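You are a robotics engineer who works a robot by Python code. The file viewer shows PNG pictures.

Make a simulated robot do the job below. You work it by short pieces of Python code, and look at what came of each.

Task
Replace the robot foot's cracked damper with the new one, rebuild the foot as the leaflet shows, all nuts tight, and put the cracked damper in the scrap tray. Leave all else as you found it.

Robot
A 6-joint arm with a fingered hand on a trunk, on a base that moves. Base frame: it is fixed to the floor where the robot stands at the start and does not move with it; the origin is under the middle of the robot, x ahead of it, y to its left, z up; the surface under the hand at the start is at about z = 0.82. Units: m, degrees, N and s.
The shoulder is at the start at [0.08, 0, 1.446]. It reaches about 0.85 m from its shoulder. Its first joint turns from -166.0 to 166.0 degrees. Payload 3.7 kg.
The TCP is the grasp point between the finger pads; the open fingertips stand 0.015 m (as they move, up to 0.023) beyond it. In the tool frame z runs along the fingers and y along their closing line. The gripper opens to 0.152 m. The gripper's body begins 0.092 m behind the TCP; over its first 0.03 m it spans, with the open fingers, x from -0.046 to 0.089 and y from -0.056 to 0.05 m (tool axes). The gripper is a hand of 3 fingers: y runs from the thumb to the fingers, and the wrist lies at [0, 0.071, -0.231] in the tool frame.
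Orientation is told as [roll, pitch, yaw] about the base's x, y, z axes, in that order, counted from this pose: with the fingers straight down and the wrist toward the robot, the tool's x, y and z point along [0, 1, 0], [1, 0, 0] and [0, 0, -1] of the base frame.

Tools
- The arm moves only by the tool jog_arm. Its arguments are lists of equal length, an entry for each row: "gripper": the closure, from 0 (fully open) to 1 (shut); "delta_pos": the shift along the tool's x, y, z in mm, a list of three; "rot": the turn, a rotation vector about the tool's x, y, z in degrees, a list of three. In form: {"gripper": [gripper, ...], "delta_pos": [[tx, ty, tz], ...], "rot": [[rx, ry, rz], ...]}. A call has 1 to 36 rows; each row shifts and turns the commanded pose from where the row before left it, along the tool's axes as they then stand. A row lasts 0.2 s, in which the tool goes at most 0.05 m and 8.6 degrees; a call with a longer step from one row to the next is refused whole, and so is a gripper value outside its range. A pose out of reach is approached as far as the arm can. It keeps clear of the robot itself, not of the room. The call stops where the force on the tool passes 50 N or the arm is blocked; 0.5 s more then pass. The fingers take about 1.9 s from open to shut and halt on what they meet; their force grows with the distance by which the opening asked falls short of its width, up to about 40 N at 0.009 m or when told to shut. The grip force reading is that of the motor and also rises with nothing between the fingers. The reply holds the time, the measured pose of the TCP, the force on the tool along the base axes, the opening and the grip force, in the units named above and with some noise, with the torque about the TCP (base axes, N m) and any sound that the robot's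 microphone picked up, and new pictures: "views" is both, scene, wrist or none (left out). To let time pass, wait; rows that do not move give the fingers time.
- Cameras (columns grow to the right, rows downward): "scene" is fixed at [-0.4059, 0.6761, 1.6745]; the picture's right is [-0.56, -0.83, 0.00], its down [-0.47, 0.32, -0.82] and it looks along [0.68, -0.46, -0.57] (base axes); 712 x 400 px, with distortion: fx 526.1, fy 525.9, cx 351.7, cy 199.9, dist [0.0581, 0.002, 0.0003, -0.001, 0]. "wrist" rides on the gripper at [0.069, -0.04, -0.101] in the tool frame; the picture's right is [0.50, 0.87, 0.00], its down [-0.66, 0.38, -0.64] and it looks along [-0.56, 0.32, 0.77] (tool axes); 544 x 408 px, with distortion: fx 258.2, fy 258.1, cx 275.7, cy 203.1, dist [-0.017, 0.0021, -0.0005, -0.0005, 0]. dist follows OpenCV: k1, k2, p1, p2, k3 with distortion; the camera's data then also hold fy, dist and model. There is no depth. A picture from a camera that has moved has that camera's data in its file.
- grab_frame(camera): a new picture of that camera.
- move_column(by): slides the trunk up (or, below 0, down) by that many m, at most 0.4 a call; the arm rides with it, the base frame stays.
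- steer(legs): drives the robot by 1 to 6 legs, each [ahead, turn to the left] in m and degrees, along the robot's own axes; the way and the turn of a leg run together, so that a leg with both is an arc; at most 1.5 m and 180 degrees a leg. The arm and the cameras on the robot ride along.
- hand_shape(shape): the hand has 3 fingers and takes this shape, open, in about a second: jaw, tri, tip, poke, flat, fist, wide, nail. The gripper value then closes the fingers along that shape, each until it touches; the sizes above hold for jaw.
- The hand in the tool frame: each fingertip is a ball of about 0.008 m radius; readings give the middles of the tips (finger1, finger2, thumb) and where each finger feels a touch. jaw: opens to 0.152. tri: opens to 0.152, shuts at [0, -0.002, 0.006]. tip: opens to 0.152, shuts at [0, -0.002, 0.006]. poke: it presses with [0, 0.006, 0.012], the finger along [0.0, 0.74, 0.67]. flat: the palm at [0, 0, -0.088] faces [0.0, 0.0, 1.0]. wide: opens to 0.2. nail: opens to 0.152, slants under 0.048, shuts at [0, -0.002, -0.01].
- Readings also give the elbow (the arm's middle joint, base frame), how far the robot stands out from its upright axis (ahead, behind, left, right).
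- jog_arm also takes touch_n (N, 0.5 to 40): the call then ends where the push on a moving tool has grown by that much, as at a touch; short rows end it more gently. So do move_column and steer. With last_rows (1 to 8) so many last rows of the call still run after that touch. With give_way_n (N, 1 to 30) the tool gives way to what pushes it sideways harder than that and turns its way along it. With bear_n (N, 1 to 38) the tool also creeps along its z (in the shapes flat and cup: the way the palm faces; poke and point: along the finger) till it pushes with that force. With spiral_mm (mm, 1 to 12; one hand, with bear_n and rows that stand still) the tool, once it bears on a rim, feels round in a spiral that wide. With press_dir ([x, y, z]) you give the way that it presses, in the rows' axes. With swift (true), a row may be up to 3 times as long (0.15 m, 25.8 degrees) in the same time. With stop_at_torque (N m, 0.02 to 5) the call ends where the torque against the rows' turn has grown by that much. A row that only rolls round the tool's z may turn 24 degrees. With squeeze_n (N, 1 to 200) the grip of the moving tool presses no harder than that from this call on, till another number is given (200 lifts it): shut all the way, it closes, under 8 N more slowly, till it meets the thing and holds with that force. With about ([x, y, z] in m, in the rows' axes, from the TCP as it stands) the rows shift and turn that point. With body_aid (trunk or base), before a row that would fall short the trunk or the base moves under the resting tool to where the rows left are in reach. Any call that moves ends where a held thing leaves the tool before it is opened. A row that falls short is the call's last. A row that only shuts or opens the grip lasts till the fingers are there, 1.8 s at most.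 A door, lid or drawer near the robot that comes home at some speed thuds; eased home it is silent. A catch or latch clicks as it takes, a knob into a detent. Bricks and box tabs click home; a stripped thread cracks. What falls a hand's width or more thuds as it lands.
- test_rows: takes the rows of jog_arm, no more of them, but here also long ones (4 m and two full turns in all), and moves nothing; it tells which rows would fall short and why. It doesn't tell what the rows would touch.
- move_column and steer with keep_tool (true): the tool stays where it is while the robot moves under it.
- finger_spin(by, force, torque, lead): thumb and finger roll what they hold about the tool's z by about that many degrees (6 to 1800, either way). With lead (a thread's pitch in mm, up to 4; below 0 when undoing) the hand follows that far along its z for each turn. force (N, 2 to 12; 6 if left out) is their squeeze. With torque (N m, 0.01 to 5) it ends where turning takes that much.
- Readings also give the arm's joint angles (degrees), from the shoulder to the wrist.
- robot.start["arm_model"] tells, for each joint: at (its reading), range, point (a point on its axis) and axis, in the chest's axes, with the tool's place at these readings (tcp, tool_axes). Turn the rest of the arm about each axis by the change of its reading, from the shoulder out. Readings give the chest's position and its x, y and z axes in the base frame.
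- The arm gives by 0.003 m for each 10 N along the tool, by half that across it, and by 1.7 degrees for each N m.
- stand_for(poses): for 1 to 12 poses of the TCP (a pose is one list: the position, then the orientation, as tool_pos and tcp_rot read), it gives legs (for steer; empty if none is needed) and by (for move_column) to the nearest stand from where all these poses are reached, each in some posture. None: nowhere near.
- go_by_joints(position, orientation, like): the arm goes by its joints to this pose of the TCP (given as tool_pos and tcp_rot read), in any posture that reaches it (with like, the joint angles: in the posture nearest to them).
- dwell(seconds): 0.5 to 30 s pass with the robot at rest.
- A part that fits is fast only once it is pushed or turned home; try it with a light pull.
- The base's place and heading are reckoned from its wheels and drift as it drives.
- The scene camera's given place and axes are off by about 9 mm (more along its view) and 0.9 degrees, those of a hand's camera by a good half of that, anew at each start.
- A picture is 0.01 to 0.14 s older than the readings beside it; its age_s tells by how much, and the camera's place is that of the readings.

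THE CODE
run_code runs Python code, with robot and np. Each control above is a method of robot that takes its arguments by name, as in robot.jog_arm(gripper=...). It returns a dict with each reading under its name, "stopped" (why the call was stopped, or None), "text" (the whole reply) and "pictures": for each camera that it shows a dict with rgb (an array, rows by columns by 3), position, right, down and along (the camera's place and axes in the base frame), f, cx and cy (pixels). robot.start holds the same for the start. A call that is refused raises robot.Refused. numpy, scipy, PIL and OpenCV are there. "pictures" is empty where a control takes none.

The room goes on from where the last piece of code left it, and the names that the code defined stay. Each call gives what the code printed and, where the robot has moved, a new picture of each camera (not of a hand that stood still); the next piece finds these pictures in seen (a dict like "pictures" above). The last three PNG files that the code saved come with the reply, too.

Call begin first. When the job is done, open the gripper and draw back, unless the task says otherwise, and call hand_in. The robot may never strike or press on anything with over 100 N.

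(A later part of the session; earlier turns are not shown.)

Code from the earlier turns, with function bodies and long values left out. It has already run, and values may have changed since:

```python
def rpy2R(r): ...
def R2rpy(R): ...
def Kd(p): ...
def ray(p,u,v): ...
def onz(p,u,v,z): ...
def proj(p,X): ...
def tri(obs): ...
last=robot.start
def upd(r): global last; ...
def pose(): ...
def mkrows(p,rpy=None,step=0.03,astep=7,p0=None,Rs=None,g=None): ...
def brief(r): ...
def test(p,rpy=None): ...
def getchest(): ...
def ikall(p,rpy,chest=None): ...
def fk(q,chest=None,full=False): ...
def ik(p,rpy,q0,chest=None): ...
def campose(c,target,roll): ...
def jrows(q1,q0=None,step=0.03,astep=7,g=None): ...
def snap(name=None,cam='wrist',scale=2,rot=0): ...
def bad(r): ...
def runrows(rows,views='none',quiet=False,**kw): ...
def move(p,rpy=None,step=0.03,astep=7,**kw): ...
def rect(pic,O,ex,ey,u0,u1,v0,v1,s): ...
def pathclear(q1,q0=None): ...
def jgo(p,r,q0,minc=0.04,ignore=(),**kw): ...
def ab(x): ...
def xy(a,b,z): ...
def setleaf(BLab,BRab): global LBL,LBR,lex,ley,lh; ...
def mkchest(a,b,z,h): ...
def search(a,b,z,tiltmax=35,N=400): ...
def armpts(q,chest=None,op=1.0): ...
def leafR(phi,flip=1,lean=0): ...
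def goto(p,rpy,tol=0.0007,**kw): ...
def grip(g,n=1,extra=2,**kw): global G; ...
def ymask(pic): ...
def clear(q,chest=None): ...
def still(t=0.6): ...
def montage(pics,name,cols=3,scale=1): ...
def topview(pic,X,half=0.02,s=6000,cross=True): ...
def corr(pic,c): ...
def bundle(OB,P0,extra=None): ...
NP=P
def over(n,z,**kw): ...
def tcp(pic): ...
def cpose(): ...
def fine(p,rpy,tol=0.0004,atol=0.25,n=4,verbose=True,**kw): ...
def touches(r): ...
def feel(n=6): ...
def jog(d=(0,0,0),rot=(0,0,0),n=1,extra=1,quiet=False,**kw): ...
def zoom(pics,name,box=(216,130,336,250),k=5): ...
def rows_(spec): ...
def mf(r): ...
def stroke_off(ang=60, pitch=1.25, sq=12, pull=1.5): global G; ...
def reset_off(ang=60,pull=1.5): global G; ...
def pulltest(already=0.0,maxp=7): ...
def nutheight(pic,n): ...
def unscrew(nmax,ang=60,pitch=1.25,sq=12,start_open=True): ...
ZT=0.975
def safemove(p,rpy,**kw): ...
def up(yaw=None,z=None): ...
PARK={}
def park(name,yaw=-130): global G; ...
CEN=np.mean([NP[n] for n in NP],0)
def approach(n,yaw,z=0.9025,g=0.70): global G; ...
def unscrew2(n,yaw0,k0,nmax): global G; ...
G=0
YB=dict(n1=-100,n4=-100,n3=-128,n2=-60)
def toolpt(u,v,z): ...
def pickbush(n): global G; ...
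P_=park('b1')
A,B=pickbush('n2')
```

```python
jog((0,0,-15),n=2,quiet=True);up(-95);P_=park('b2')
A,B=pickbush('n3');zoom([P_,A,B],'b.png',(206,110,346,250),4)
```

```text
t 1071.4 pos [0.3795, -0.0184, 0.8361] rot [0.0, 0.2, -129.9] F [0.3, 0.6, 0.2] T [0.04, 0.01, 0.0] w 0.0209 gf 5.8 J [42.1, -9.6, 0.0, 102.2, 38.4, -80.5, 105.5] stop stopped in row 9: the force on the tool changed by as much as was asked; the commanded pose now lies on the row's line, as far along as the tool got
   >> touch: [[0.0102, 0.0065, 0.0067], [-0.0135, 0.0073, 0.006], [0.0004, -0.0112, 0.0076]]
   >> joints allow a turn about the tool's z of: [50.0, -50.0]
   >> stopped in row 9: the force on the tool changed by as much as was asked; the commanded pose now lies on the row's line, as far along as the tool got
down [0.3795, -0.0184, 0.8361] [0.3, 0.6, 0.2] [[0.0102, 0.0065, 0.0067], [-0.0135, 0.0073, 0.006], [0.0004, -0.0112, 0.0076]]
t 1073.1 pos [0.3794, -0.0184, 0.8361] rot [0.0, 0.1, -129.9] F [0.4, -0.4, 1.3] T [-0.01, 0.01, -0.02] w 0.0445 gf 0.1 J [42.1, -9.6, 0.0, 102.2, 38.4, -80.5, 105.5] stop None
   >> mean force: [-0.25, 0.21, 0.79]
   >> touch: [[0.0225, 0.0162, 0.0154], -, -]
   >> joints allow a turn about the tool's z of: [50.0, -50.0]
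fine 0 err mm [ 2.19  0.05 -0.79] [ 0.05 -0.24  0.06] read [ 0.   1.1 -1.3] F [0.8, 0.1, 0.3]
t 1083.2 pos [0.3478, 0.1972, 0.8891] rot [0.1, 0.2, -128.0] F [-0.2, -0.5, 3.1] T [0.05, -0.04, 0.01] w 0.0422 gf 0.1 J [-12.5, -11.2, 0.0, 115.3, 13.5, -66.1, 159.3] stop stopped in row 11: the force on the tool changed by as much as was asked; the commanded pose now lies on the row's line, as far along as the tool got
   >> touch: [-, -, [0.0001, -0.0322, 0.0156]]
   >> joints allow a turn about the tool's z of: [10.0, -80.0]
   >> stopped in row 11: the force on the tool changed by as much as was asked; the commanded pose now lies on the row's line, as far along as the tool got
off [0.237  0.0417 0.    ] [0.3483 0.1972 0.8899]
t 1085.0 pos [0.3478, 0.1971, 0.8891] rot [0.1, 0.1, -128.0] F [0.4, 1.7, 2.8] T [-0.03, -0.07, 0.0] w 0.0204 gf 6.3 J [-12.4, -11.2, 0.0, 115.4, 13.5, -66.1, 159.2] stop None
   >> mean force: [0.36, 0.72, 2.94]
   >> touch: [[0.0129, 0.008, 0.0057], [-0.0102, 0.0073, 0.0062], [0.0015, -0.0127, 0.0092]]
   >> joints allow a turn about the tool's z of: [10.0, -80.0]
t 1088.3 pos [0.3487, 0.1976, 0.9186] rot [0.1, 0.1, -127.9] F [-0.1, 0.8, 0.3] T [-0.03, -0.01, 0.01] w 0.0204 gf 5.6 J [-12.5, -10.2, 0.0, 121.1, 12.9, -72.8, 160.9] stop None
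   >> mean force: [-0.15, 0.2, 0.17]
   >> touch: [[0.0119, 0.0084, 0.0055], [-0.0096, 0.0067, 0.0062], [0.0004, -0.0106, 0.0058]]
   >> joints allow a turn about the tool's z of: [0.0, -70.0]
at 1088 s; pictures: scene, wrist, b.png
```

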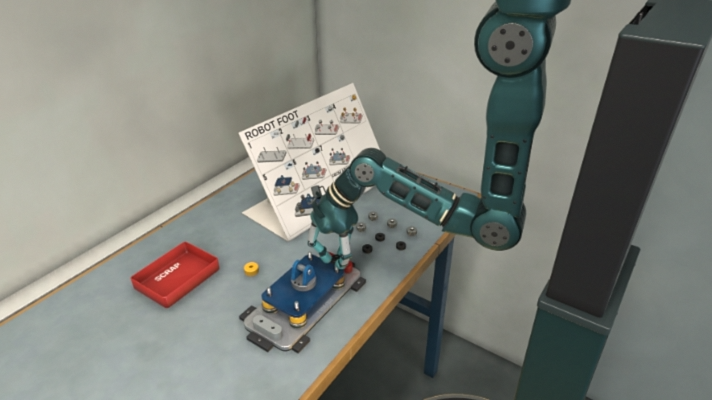

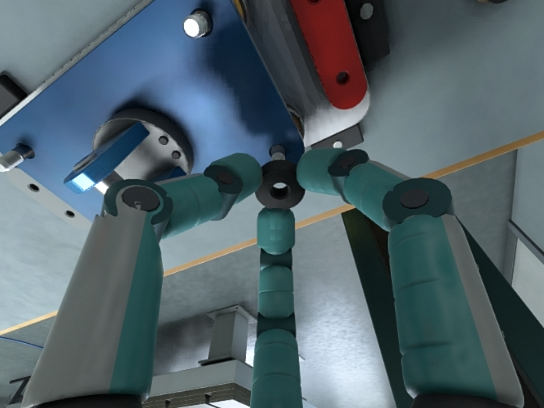

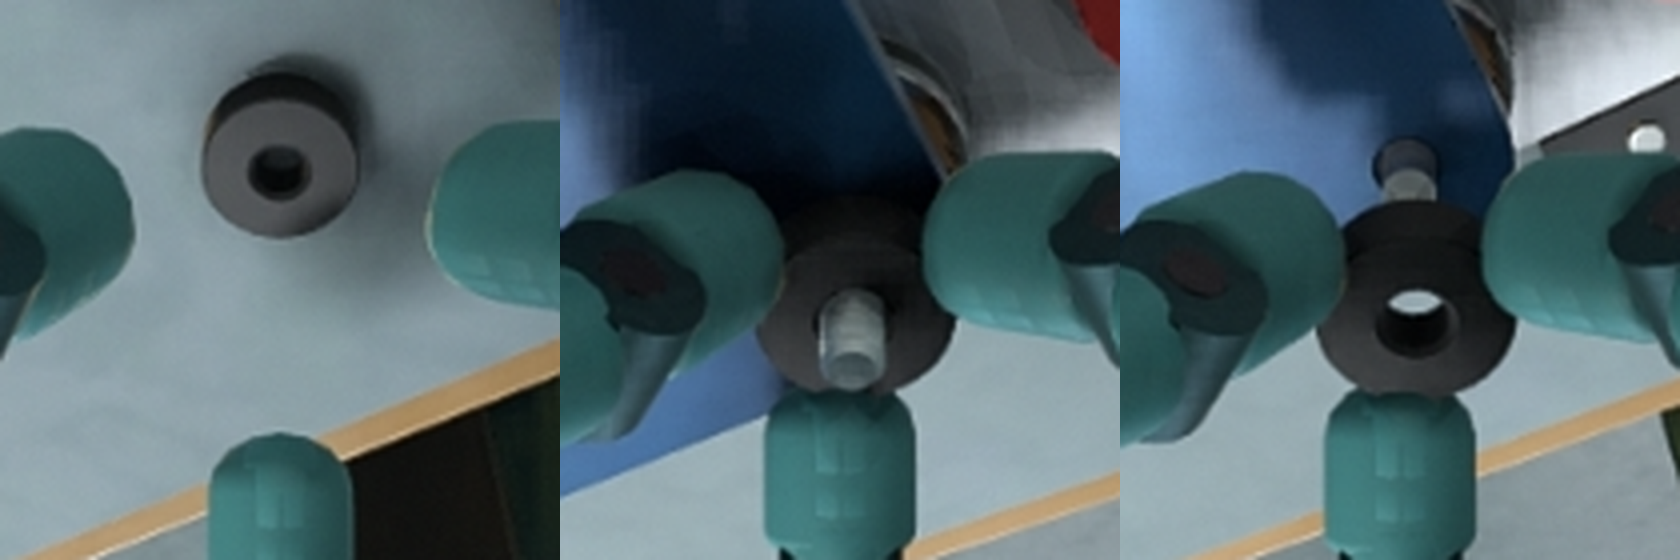

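```python
up();P_=park('b3');up()
G=0.48
YP=[0,0,-100]
safemove(np.r_[CEN[:2],ZT],YP,quiet=True);still();PV=[snap()]
print(last['fingertips'])
for b in (0.40,0.42):
  for z in (0.975,0.836):
    q,e=ik(xy(0.43,b,z),YP,last['joint angles']);print(b,z,np.round(q),e)
fine(np.r_[CEN[:2],0.935],YP,n=1);still();PV.append(snap('a.png'))
fine(np.r_[CEN[:2],0.899],YP,n=2,touch_n=4);PV.append(snap('b.png'))
```

```text
t 1095.2 pos [0.4711, 0.0786, 0.8359] rot [0.1, 0.1, -129.8] F [0.4, -0.7, 0.2] T [0.01, -0.04, 0.0] w 0.0203 gf 5.9 J [18.8, 3.2, 0.0, 88.7, 31.7, -66.3, 125.1] stop stopped in row 10: the force on the tool changed by as much as was asked; the commanded pose now lies on the row's line, as far along as the tool got
   >> touch: [[0.0117, 0.008, 0.0068], [-0.0102, 0.0067, 0.0066], [0.0009, -0.0121, 0.0063]]
   >> joints allow a turn about the tool's z of: [30.0, -90.0]
   >> stopped in row 10: the force on the tool changed by as much as was asked; the commanded pose now lies on the row's line, as far along as the tool got
down [0.4711, 0.0786, 0.8359] [0.4, -0.7, 0.2] [[0.0117, 0.008, 0.0068], [-0.0102, 0.0067, 0.0066], [0.0009, -0.0121, 0.0063]]
t 1096.9 pos [0.4712, 0.0783, 0.836] rot [0.2, 0.0, -129.8] F [0.1, 0.7, 0.1] T [-0.01, 0.02, 0.01] w 0.0433 gf 0.0 J [18.8, 3.2, 0.0, 88.7, 31.6, -66.3, 125.2] stop None
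   >> mean force: [0.01, 0.11, 0.75]
   >> joints allow a turn about the tool's z of: [30.0, -90.0]
[[0.0415, 0.0239, 0.0062], [-0.0408, 0.0244, 0.0066], [-0.0004, -0.0472, 0.0061]]
0.4 0.975 [-52.  30.   0.  79.   6. -69. 172.] 1.914231209298671e-05
0.4 0.836 [-52.  33.   0.  43.   9. -37. 167.] 8.315191052164276e-05
0.42 0.975 [-53.  33.   0.  74.   5. -67. 172.] 0.01979999300783387
0.42 0.836 [-53.  39.   0.  32.   8. -31. 168.] 7.031068674145999e-05
fine 0 err mm [-0.1   1.72 -0.48] [-0.18 -0.   -0.03] read [-0.4  0.1  1.3] F [0.1, 0.3, 1.3]
fine 1 err mm [ 0.2  -0.48  1.11] [ 0.03  0.51 -0.08] read [-0.9 -0.6  0.6] F [0.4, 0.1, 0.5]
at 1106 s; pictures: scene, wrist, a.png, b.png
```

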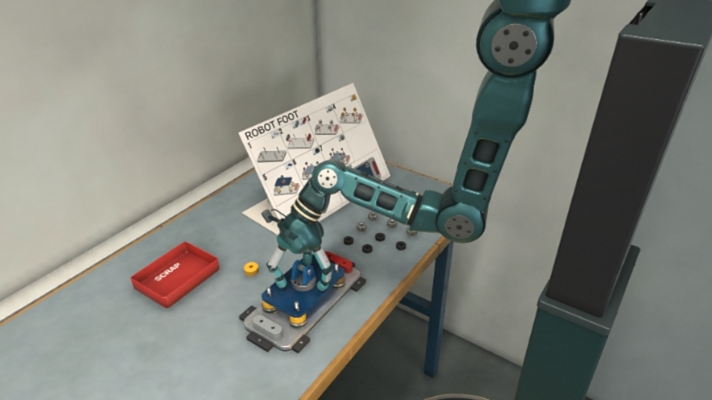

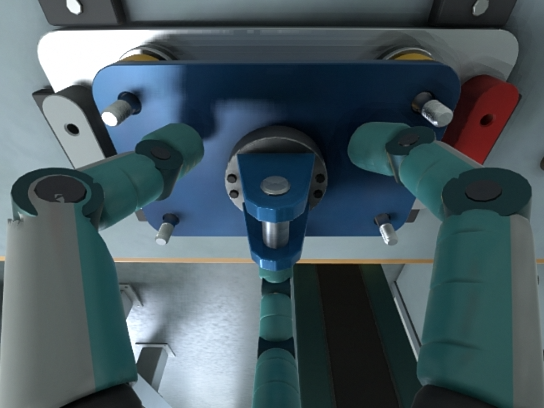

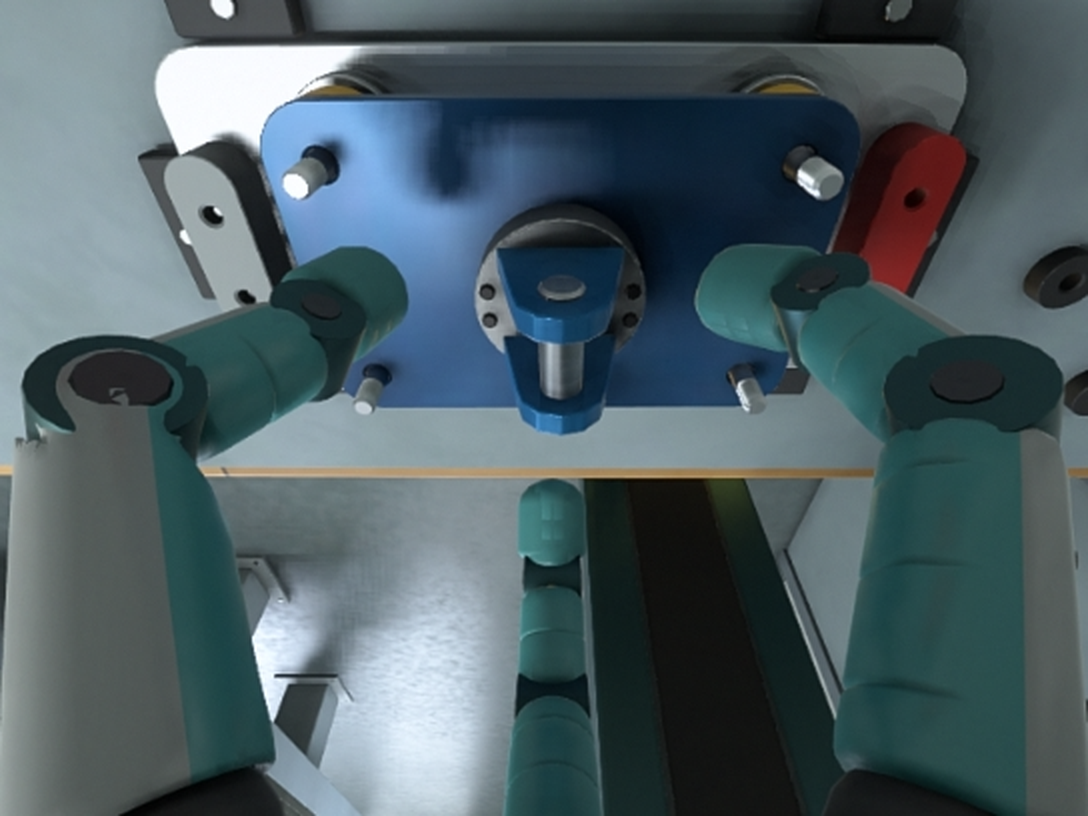

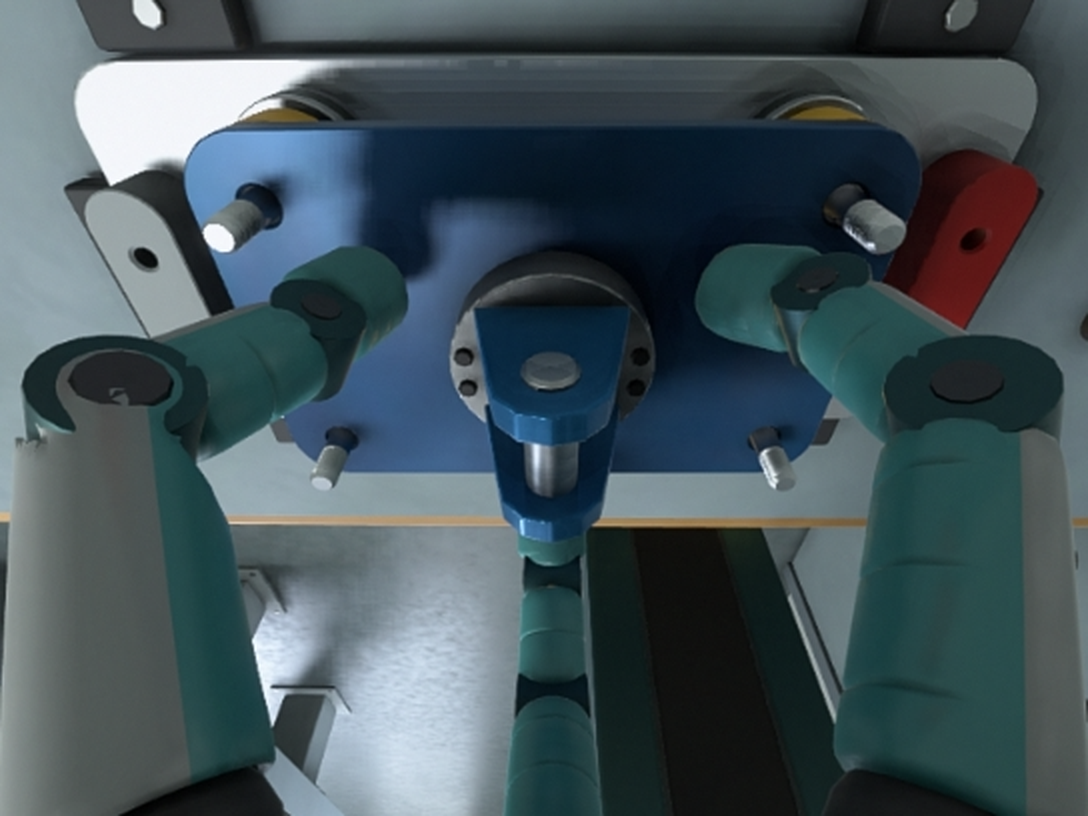

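```python
pp,R=cpose();rows=mkrows(np.r_[CEN[:2],0.886],YP,0.001,p0=pp,Rs=R);r=runrows(rows,touch_n=2.5)
PV.append(snap())
grip(0.6,1,0);grip(1.0,1,4,squeeze_n=8);grip(1.0,1,3,squeeze_n=22);feel(2)
PG0=snap();print(tcp(PG0)[0],R2rpy(tcp(PG0)[1]))
for i in range(3):
    r=jog((0,0,-3),n=3,extra=3,quiet=True);print(r['tool_pos'],mf(r),r['ft_torque'],touches(r))
A=snap('a.png')
```

```text
t 1109.4 pos [0.3599, 0.2757, 0.8895] rot [-0.2, 0.0, -100.1] F [0.8, -0.2, 0.2] T [-0.02, -0.02, -0.01] w 0.0785 gf 0.1 J [-18.0, 1.1, 0.0, 102.9, 26.5, -73.8, 137.8] stop stopped in row 13: the force on the tool changed by as much as was asked; the commanded pose now lies on the row's line, as far along as the tool got
   >> touch: [[0.0421, 0.0246, 0.0168], -, -]
   >> joints allow a turn about the tool's z of: [20.0, -70.0]
   >> stopped in row 13: the force on the tool changed by as much as was asked; the commanded pose now lies on the row's line, as far along as the tool got
t 1110.5 pos [0.3599, 0.2756, 0.8893] rot [-0.3, 0.0, -100.1] F [0.4, -0.7, 0.8] T [-0.02, -0.04, 0.04] w 0.0625 gf 0.2 J [-18.0, 1.1, 0.0, 102.9, 26.6, -73.8, 137.8] stop None
   >> mean force: [0.13, 0.0, 0.94]
   >> touch: [[0.0337, 0.0189, 0.0158], -, -]
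   >> joints allow a turn about the tool's z of: [20.0, -70.0]
t 1112.5 pos [0.36, 0.2756, 0.8891] rot [-0.3, 0.1, -100.1] F [0.1, -0.3, -0.4] T [0.04, 0.0, -0.02] w 0.051 gf 8.0 J [-17.9, 1.1, 0.0, 102.9, 26.7, -73.8, 137.7] stop None
   >> mean force: [-0.19, -0.08, 0.22]
   >> touch: [[0.0235, 0.0136, 0.0055], [-0.0229, 0.0132, 0.0056], [0.001, -0.0271, 0.0053]]
   >> joints allow a turn about the tool's z of: [20.0, -70.0]
t 1113.4 pos [0.3603, 0.2752, 0.8882] rot [-0.3, 0.0, -100.1] F [0.1, 0.6, -0.4] T [0.0, 0.0, 0.0] w 0.0503 gf 22.0 J [-17.9, 1.1, 0.0, 102.8, 26.6, -73.7, 137.7] stop None
   >> mean force: [0.07, -0.31, 0.04]
   >> touch: [[0.0224, 0.0148, 0.0051], [-0.023, 0.0135, 0.0059], [0.0008, -0.027, 0.0053]]
   >> joints allow a turn about the tool's z of: [20.0, -70.0]
tips [[28.3, 16.1, 5.2], [-28.1, 16.0, 4.2], [-0.3, -31.7, 5.2]] centre [0.13 0.5 ] r 32.2 F [-0.01 -0.13 -0.06] T [ 0.005 -0.02   0.015]
touch [[23.4, 14.6, 5.4], [-22.9, 13.6, 5.8], [-0.0, -26.6, 5.4]]
[0.3603 0.2751 0.889 ] [  -0.1816   -0.0565 -100.0552]
[0.3604, 0.2742, 0.8911] [ 0.06  0.12 -3.99] [0.04, -0.01, -0.01] [[0.0226, 0.014, 0.0055], [-0.0239, 0.0129, 0.0047], [0.0008, -0.027, 0.0053]]
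[0.3606, 0.2737, 0.8933] [ 0.12  0.32 -5.24] [0.0, 0.0, -0.02] [[0.0227, 0.0144, 0.0047], [-0.0226, 0.0134, 0.0047], [-0.0004, -0.0274, 0.0047]]
[0.3597, 0.275, 0.8988] [ 0.26 -0.34 -5.32] [-0.02, -0.02, 0.01] [[0.0227, 0.0133, 0.0052], [-0.023, 0.0129, 0.0054], [0.0004, -0.0277, 0.0053]]
at 1118 s; pictures: scene, wrist, a.png
```

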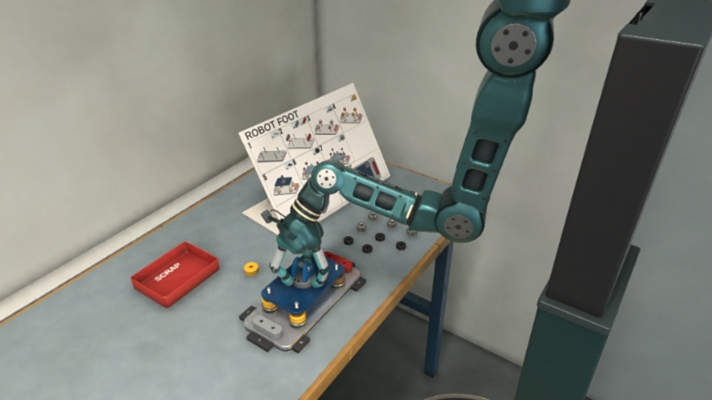

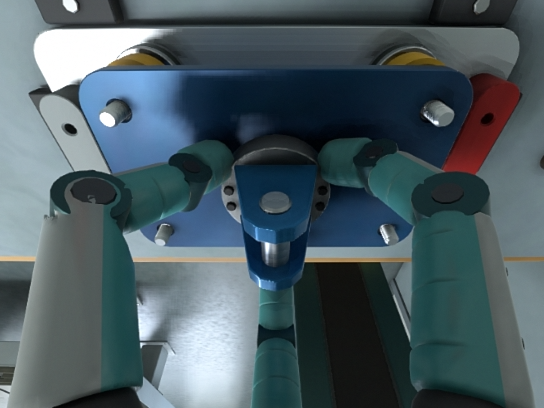

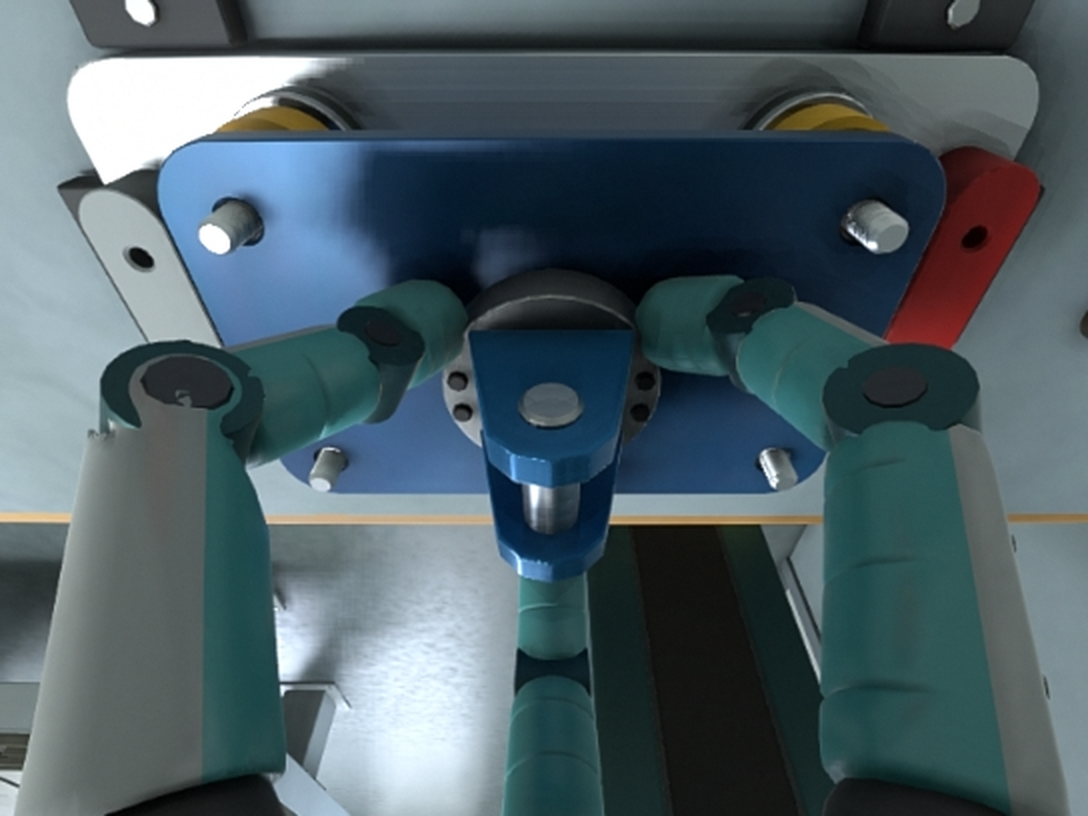

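```python
REF=[PG0,A]
for i in range(7):
    r=jog((0,0,-4),n=4,extra=3,quiet=True,touch_n=8);print(r['tool_pos'],r['tcp_rot'],mf(r),r['ft_torque']);REF.append(snap())
    if bad(r): break
montage(REF,'a.png')
```

```text
[0.3609, 0.2742, 0.9023] [-0.3, 0.0, -100.1] [-0.21 -0.41 -5.52] [0.02, 0.02, -0.03]
[0.3607, 0.2759, 0.9079] [-0.3, 0.0, -100.1] [ 0.04 -0.44 -5.31] [-0.03, -0.02, -0.02]
[0.361, 0.275, 0.9096] [-0.3, 0.0, -100.1] [-0.13 -0.15 -5.46] [-0.01, 0.0, -0.01]
[0.36, 0.2738, 0.9141] [-0.3, 0.0, -100.1] [-0.02 -0.05 -5.45] [-0.01, 0.02, -0.03]
[0.3603, 0.2741, 0.9194] [-0.3, 0.0, -100.1] [-0.18 -0.15 -5.37] [0.0, 0.0, 0.02]
[0.3599, 0.2748, 0.9219] [-0.3, 0.0, -100.1] [-0.03  0.02 -5.49] [0.0, -0.02, 0.01]
[0.3603, 0.2753, 0.9261] [-0.3, 0.0, -100.1] [ 0.18  0.08 -5.35] [0.02, -0.01, -0.01]
at 1130 s; pictures: scene, wrist, a.png
```

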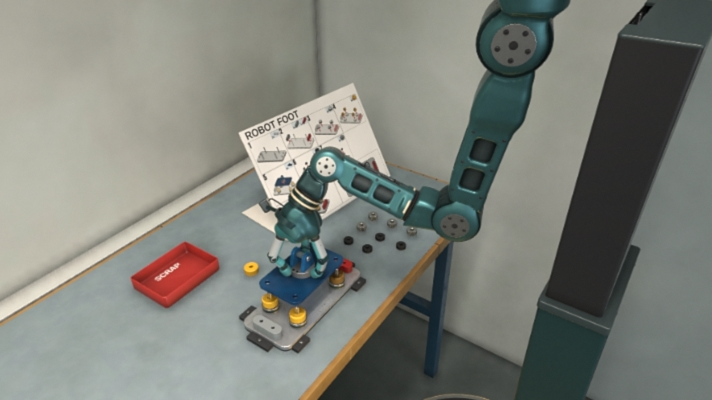

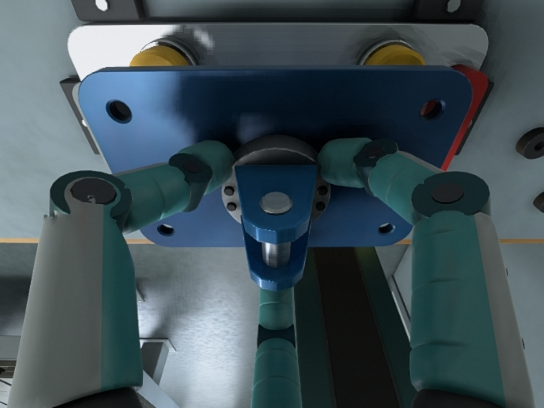

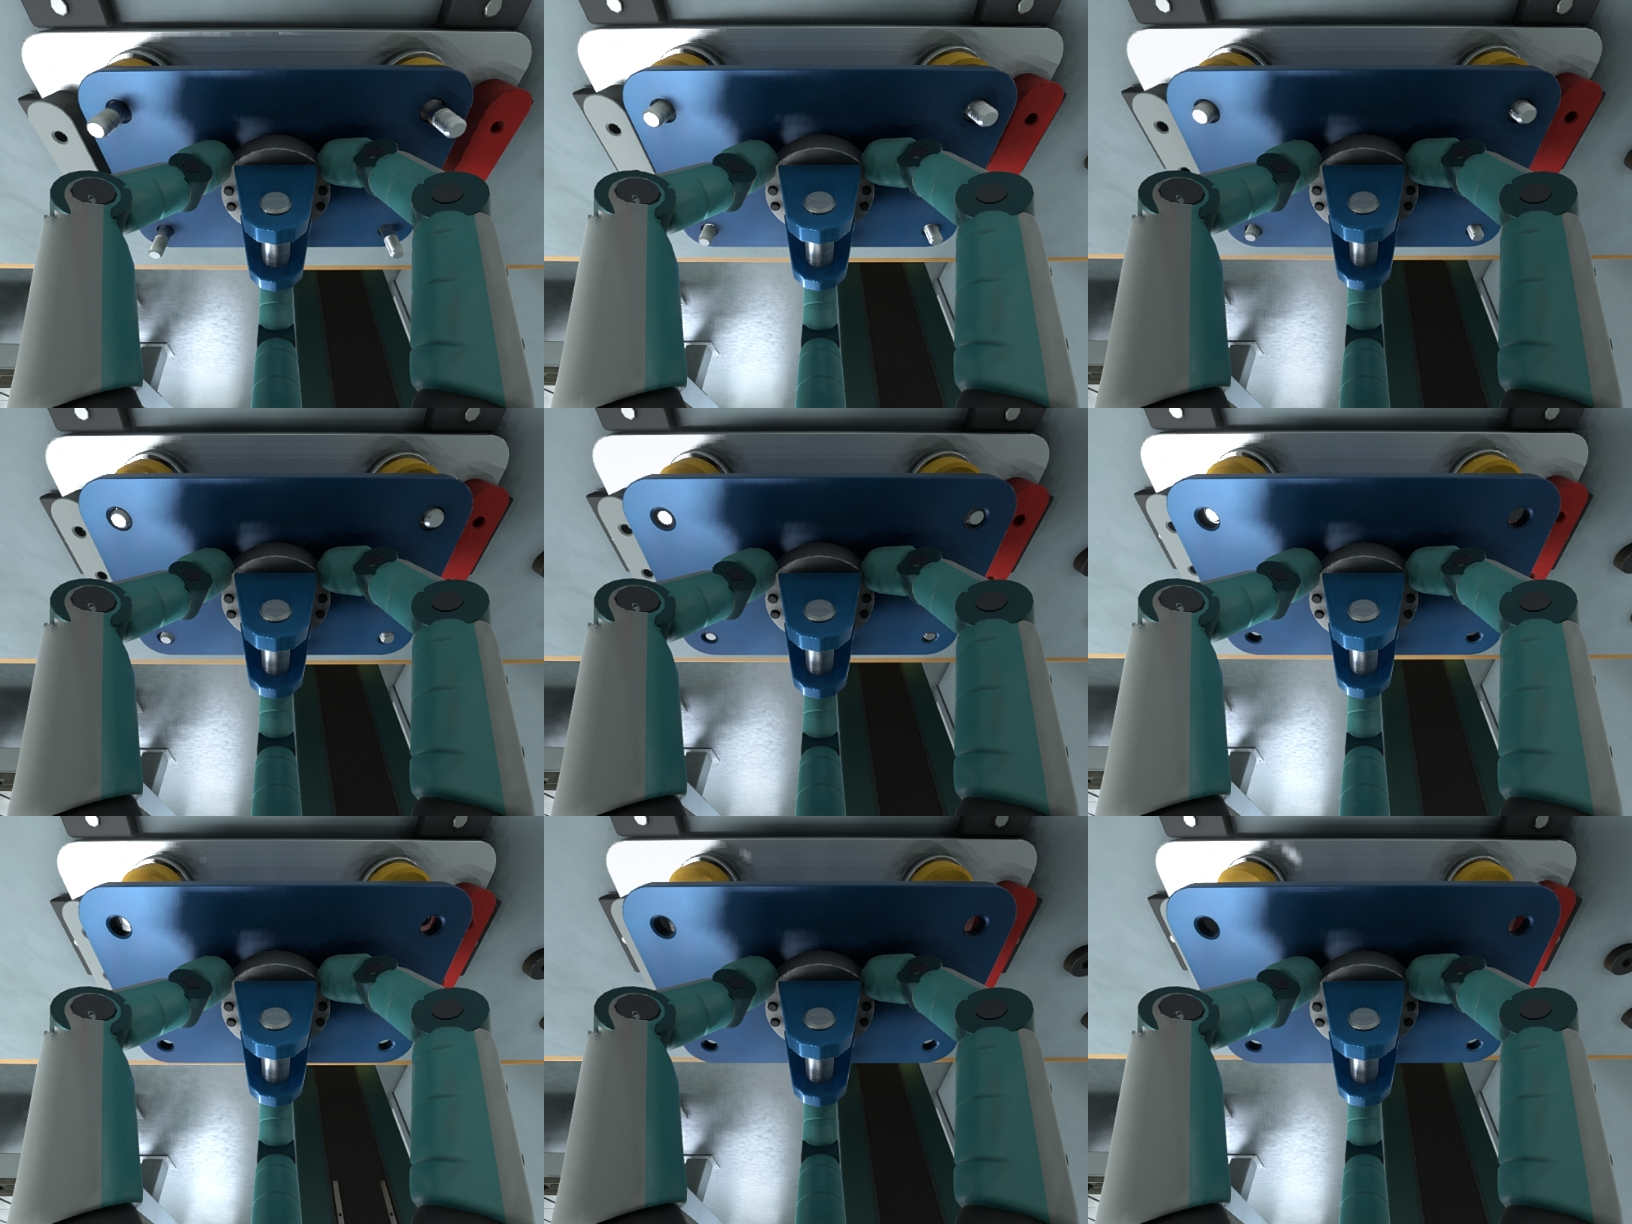

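```python
safemove(np.r_[CEN[:2],0.955],YP,step=0.012)
YL=[0,0,-85];PLP=xy(0.42,0.415,0)
safemove(PLP+[0,0,0.955],YL,step=0.02)
safemove(PLP+[0,0,0.855],YL,step=0.015);still()
r=move(PLP+[0,0,0.836],YL,step=0.0015,touch_n=6)
r=still();print(mf(r));A=snap('a.png')
```

```text
t 1130.9 pos [0.3597, 0.2745, 0.9545] rot [0.1, -0.2, -100.1] F [0.8, 0.0, -5.9] T [-0.03, 0.01, 0.02] w 0.0509 gf 22.1 J [-18.3, 3.6, 0.0, 114.6, 25.0, -86.5, 144.1] stop None
   >> touch: [[0.0231, 0.0145, 0.005], [-0.0231, 0.0132, 0.0057], [-0.0009, -0.0269, 0.004]]
   >> joints allow a turn about the tool's z of: [20.0, -50.0]
t 1134.6 pos [0.2498, 0.5353, 0.9548] rot [0.1, -0.2, -84.7] F [-0.4, 0.3, -5.4] T [0.0, 0.01, 0.04] w 0.0509 gf 22.0 J [-51.9, 31.5, 0.0, 72.1, 15.7, -67.0, 155.4] stop None
   >> touch: [[0.0226, 0.0139, 0.0054], [-0.023, 0.0139, 0.0049], [0.0, -0.0271, 0.0052]]
   >> joints allow a turn about the tool's z of: [10.0, -80.0]
t 1136.6 pos [0.2494, 0.5371, 0.8545] rot [0.1, 0.3, -84.7] F [0.3, 1.3, -5.2] T [0.03, -0.03, 0.02] w 0.0509 gf 21.7 J [-51.7, 33.8, 0.0, 45.9, 21.6, -43.9, 145.8] stop None
   >> touch: [[0.0233, 0.0146, 0.0053], [-0.0222, 0.0133, 0.0052], [-0.0006, -0.0273, 0.0049]]
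   >> joints allow a turn about the tool's z of: [10.0, -30.0]
t 1140.1 pos [0.2493, 0.5324, 0.8426] rot [0.0, 0.2, -85.3] F [-0.7, 0.9, -1.9] T [-0.03, -0.01, 0.04] w 0.0506 gf 22.0 J [-51.6, 34.5, 0.0, 41.7, 22.7, -40.6, 144.5] stop stopped in row 12: the force on the tool changed by as much as was asked; the commanded pose now lies on the row's line, as far along as the tool got
   >> touch: [[0.0227, 0.014, 0.0052], [-0.023, 0.0121, 0.0052], [-0.0001, -0.028, 0.0052]]
   >> joints allow a turn about the tool's z of: [10.0, -30.0]
   >> stopped in row 12: the force on the tool changed by as much as was asked; the commanded pose now lies on the row's line, as far along as the tool got
[ 0.55 -0.36 -1.85]
at 1141 s; pictures: scene, wrist, a.png
```

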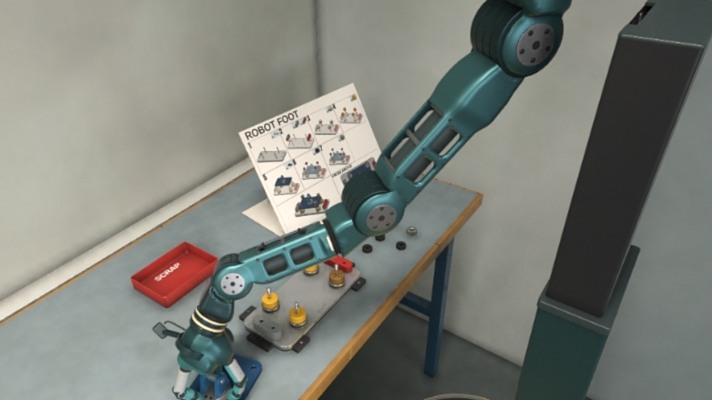

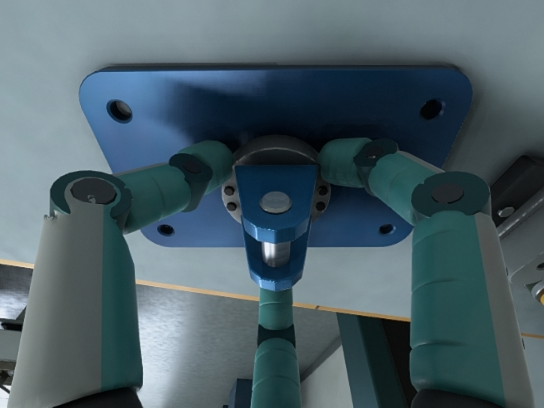

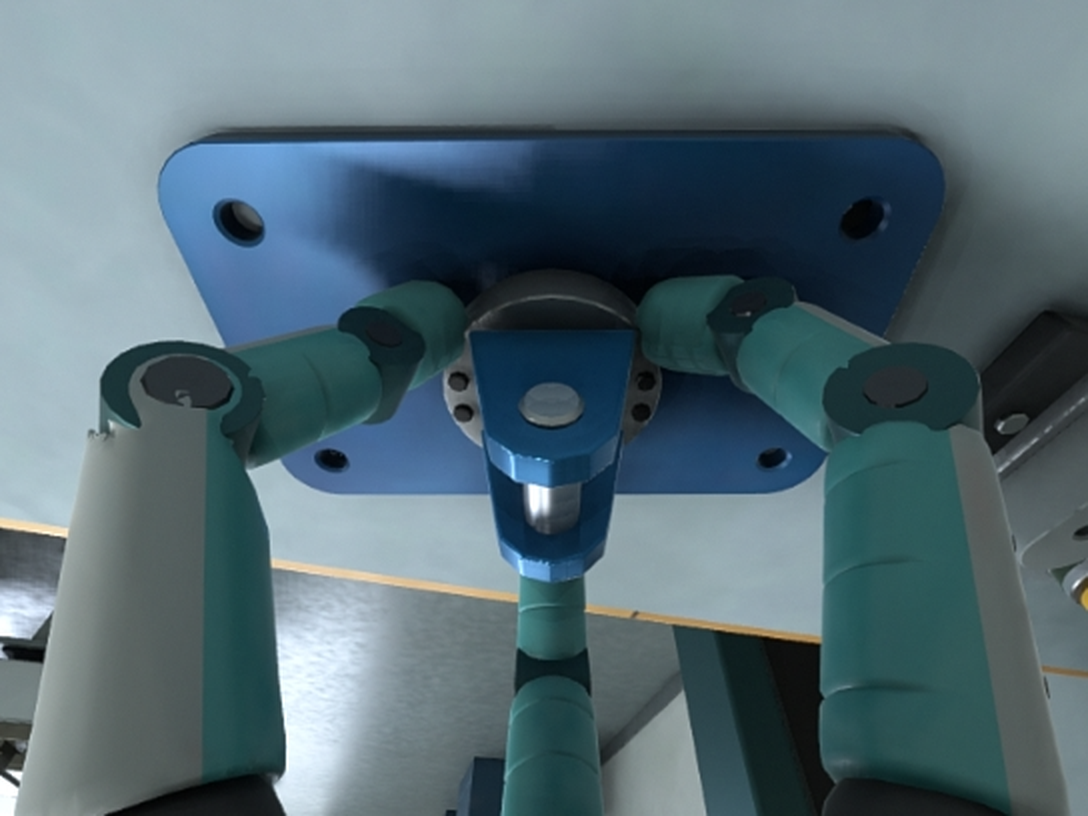

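```python
jog((0,0,0.7),extra=2);PLPOSE=cpose();print(PLPOSE[0],R2rpy(PLPOSE[1]))
grip(0.48,2,1)
p,R=pose();safemove(p+[0,0,0.05],YL,step=0.012);safemove(np.r_[p[:2],0.955],YL);still();PLV=snap()
G=0.2
safemove(xy(0.42,0.133,0.955),YP);still();DV=[snap('a.png')]
safemove(xy(0.405,0.075,0.935),[0,0,-110]);still();DV.append(snap('b.png'))
```

```text
t 1141.8 pos [0.2494, 0.5325, 0.8426] rot [0.0, 0.2, -85.3] F [0.5, 0.0, -1.7] T [-0.02, 0.0, -0.01] w 0.0504 gf 21.8 J [-51.6, 34.6, 0.0, 41.6, 22.7, -40.6, 144.5] stop None
   >> mean force: [0.25, -0.08, -2.25]
   >> touch: [[0.023, 0.0143, 0.0053], [-0.0227, 0.013, 0.0048], [0.0001, -0.0269, 0.0051]]
   >> joints allow a turn about the tool's z of: [10.0, -20.0]
[0.249  0.5345 0.8435] [ -0.0721   0.0802 -85.1521]
t 1143.9 pos [0.2478, 0.5326, 0.8427] rot [0.1, 0.0, -85.3] F [-1.4, -1.6, 0.8] T [-0.12, 0.15, 0.01] w 0.0651 gf 0.1 J [-51.7, 34.7, 0.0, 41.1, 22.8, -40.3, 144.4] stop None
   >> mean force: [-0.15, -0.51, 1.32]
   >> touch: [[0.0283, 0.0145, 0.0038], [-0.0379, 0.0233, 0.0149], [0.0022, -0.0303, 0.0041]]
   >> joints allow a turn about the tool's z of: [10.0, -20.0]
t 1145.4 pos [0.2509, 0.5325, 0.8928] rot [-0.3, -0.1, -84.7] F [0.4, 0.4, 0.0] T [0.0, 0.03, 0.02] w 0.0794 gf 0.1 J [-51.4, 31.3, 0.0, 58.8, 18.8, -54.2, 150.3] stop None
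   >> joints allow a turn about the tool's z of: [10.0, -50.0]
t 1146.3 pos [0.2464, 0.5321, 0.9562] rot [0.3, 0.3, -85.2] F [0.0, 0.9, -0.8] T [0.03, -0.01, -0.01] w 0.0793 gf 0.1 J [-52.0, 30.5, 0.0, 73.9, 15.3, -67.0, 156.2] stop None
   >> joints allow a turn about the tool's z of: [10.0, -80.0]
t 1149.3 pos [0.3481, 0.2714, 0.9539] rot [0.2, 0.0, -99.9] F [-0.7, 0.6, -0.7] T [0.03, 0.0, 0.04] w 0.1207 gf 0.0 J [-19.0, 1.6, 0.0, 116.7, 24.9, -86.2, 144.6] stop None
   >> joints allow a turn about the tool's z of: [20.0, -50.0]
t 1150.7 pos [0.3542, 0.21, 0.935] rot [-0.1, 0.2, -110.0] F [0.5, -0.3, -0.2] T [-0.01, 0.03, 0.02] w 0.1207 gf 0.0 J [-9.5, -5.5, 0.0, 120.2, 25.0, -82.6, 143.7] stop None
   >> joints allow a turn about the tool's z of: [20.0, -50.0]
at 1151 s; pictures: scene, wrist, a.png, b.png
```

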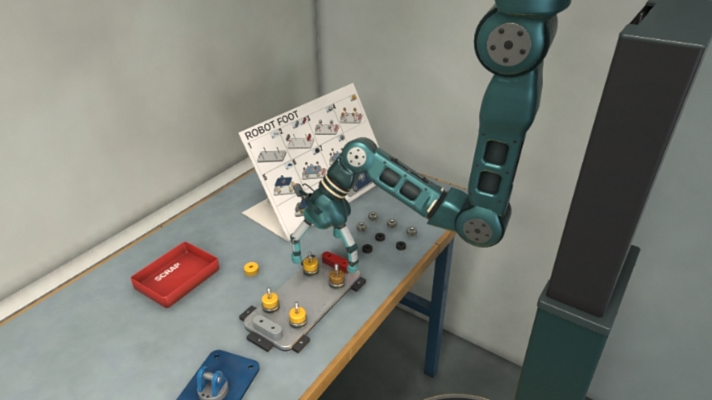

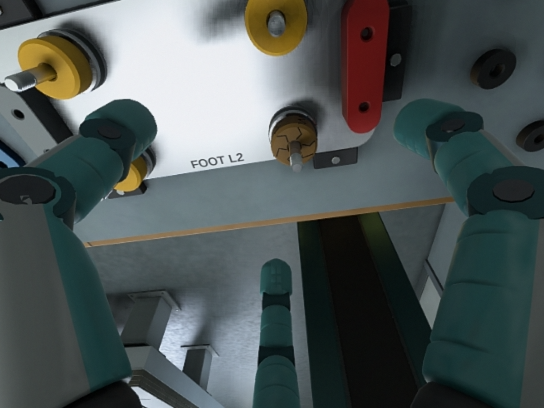

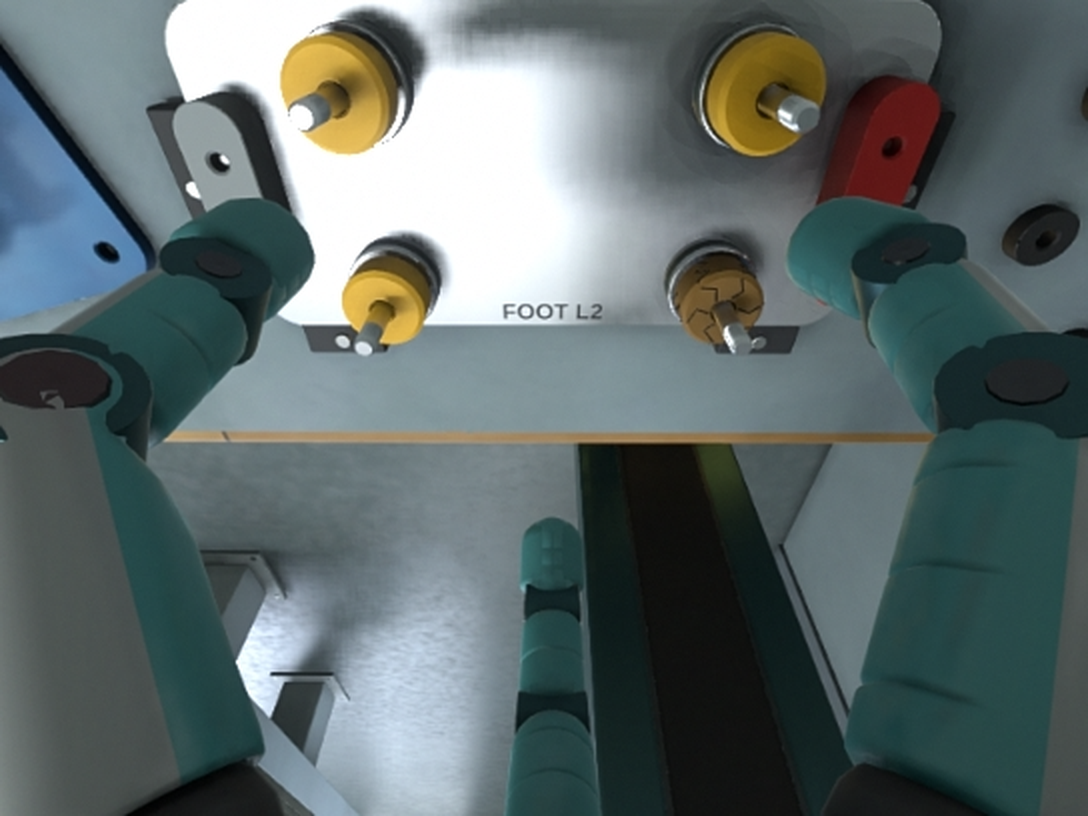

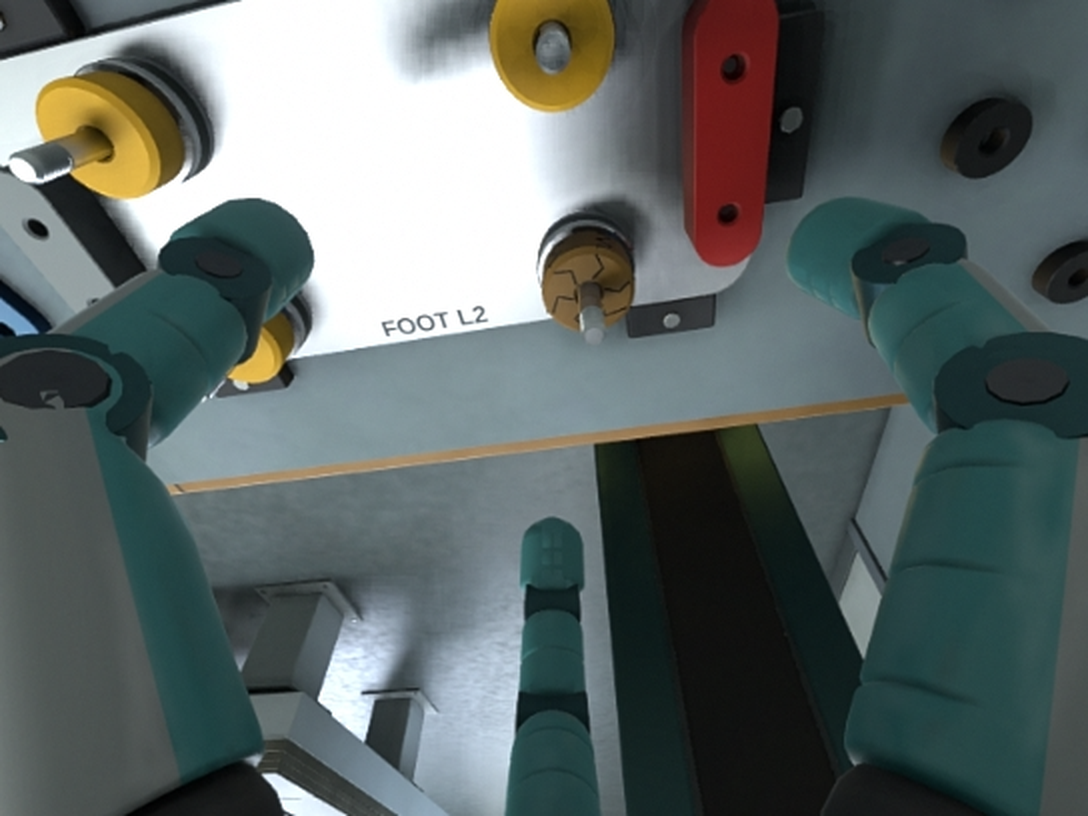

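```python
G=0.67;YD=[0,0,-70];X=NP['n3'][:2]
safemove(np.r_[X,0.925],YD,quiet=True)
fine(np.r_[X,0.92],YD,n=1);still();A=snap();SV3=[A]
fine(np.r_[X,0.885],YD,n=1,touch_n=3);SV3.append(snap())
fine(np.r_[X,0.8665],YD,n=1,touch_n=3);B=snap('a.png');SV3.append(B)
print(last['fingertips'],touches(last))
zoom(SV3,'b.png',(206,110,346,250),4)
```

```text
fine 0 err mm [-0.84  0.31 -0.68] [-0.52 -0.13 -0.05] read [-0.1 -0.8  0.4] F [-0.1, 0.2, -0.4]
fine 0 err mm [-0.81 -0.89  1.  ] [ 0.11 -0.32  0.03] read [ 1.9 -0.6  0.5] F [0.3, 0.1, 0.5]
fine 0 err mm [1.07 0.47 1.18] [ 0.22 -0.35  0.1 ] read [-0.5 -0.2  0.1] F [0.6, 0.5, -0.4]
[[0.0294, 0.0171, 0.0061], [-0.0287, 0.0154, 0.0064], [0.0009, -0.0333, 0.0063]] [None, None, None]
at 1157 s; pictures: scene, wrist, a.png, b.png
```

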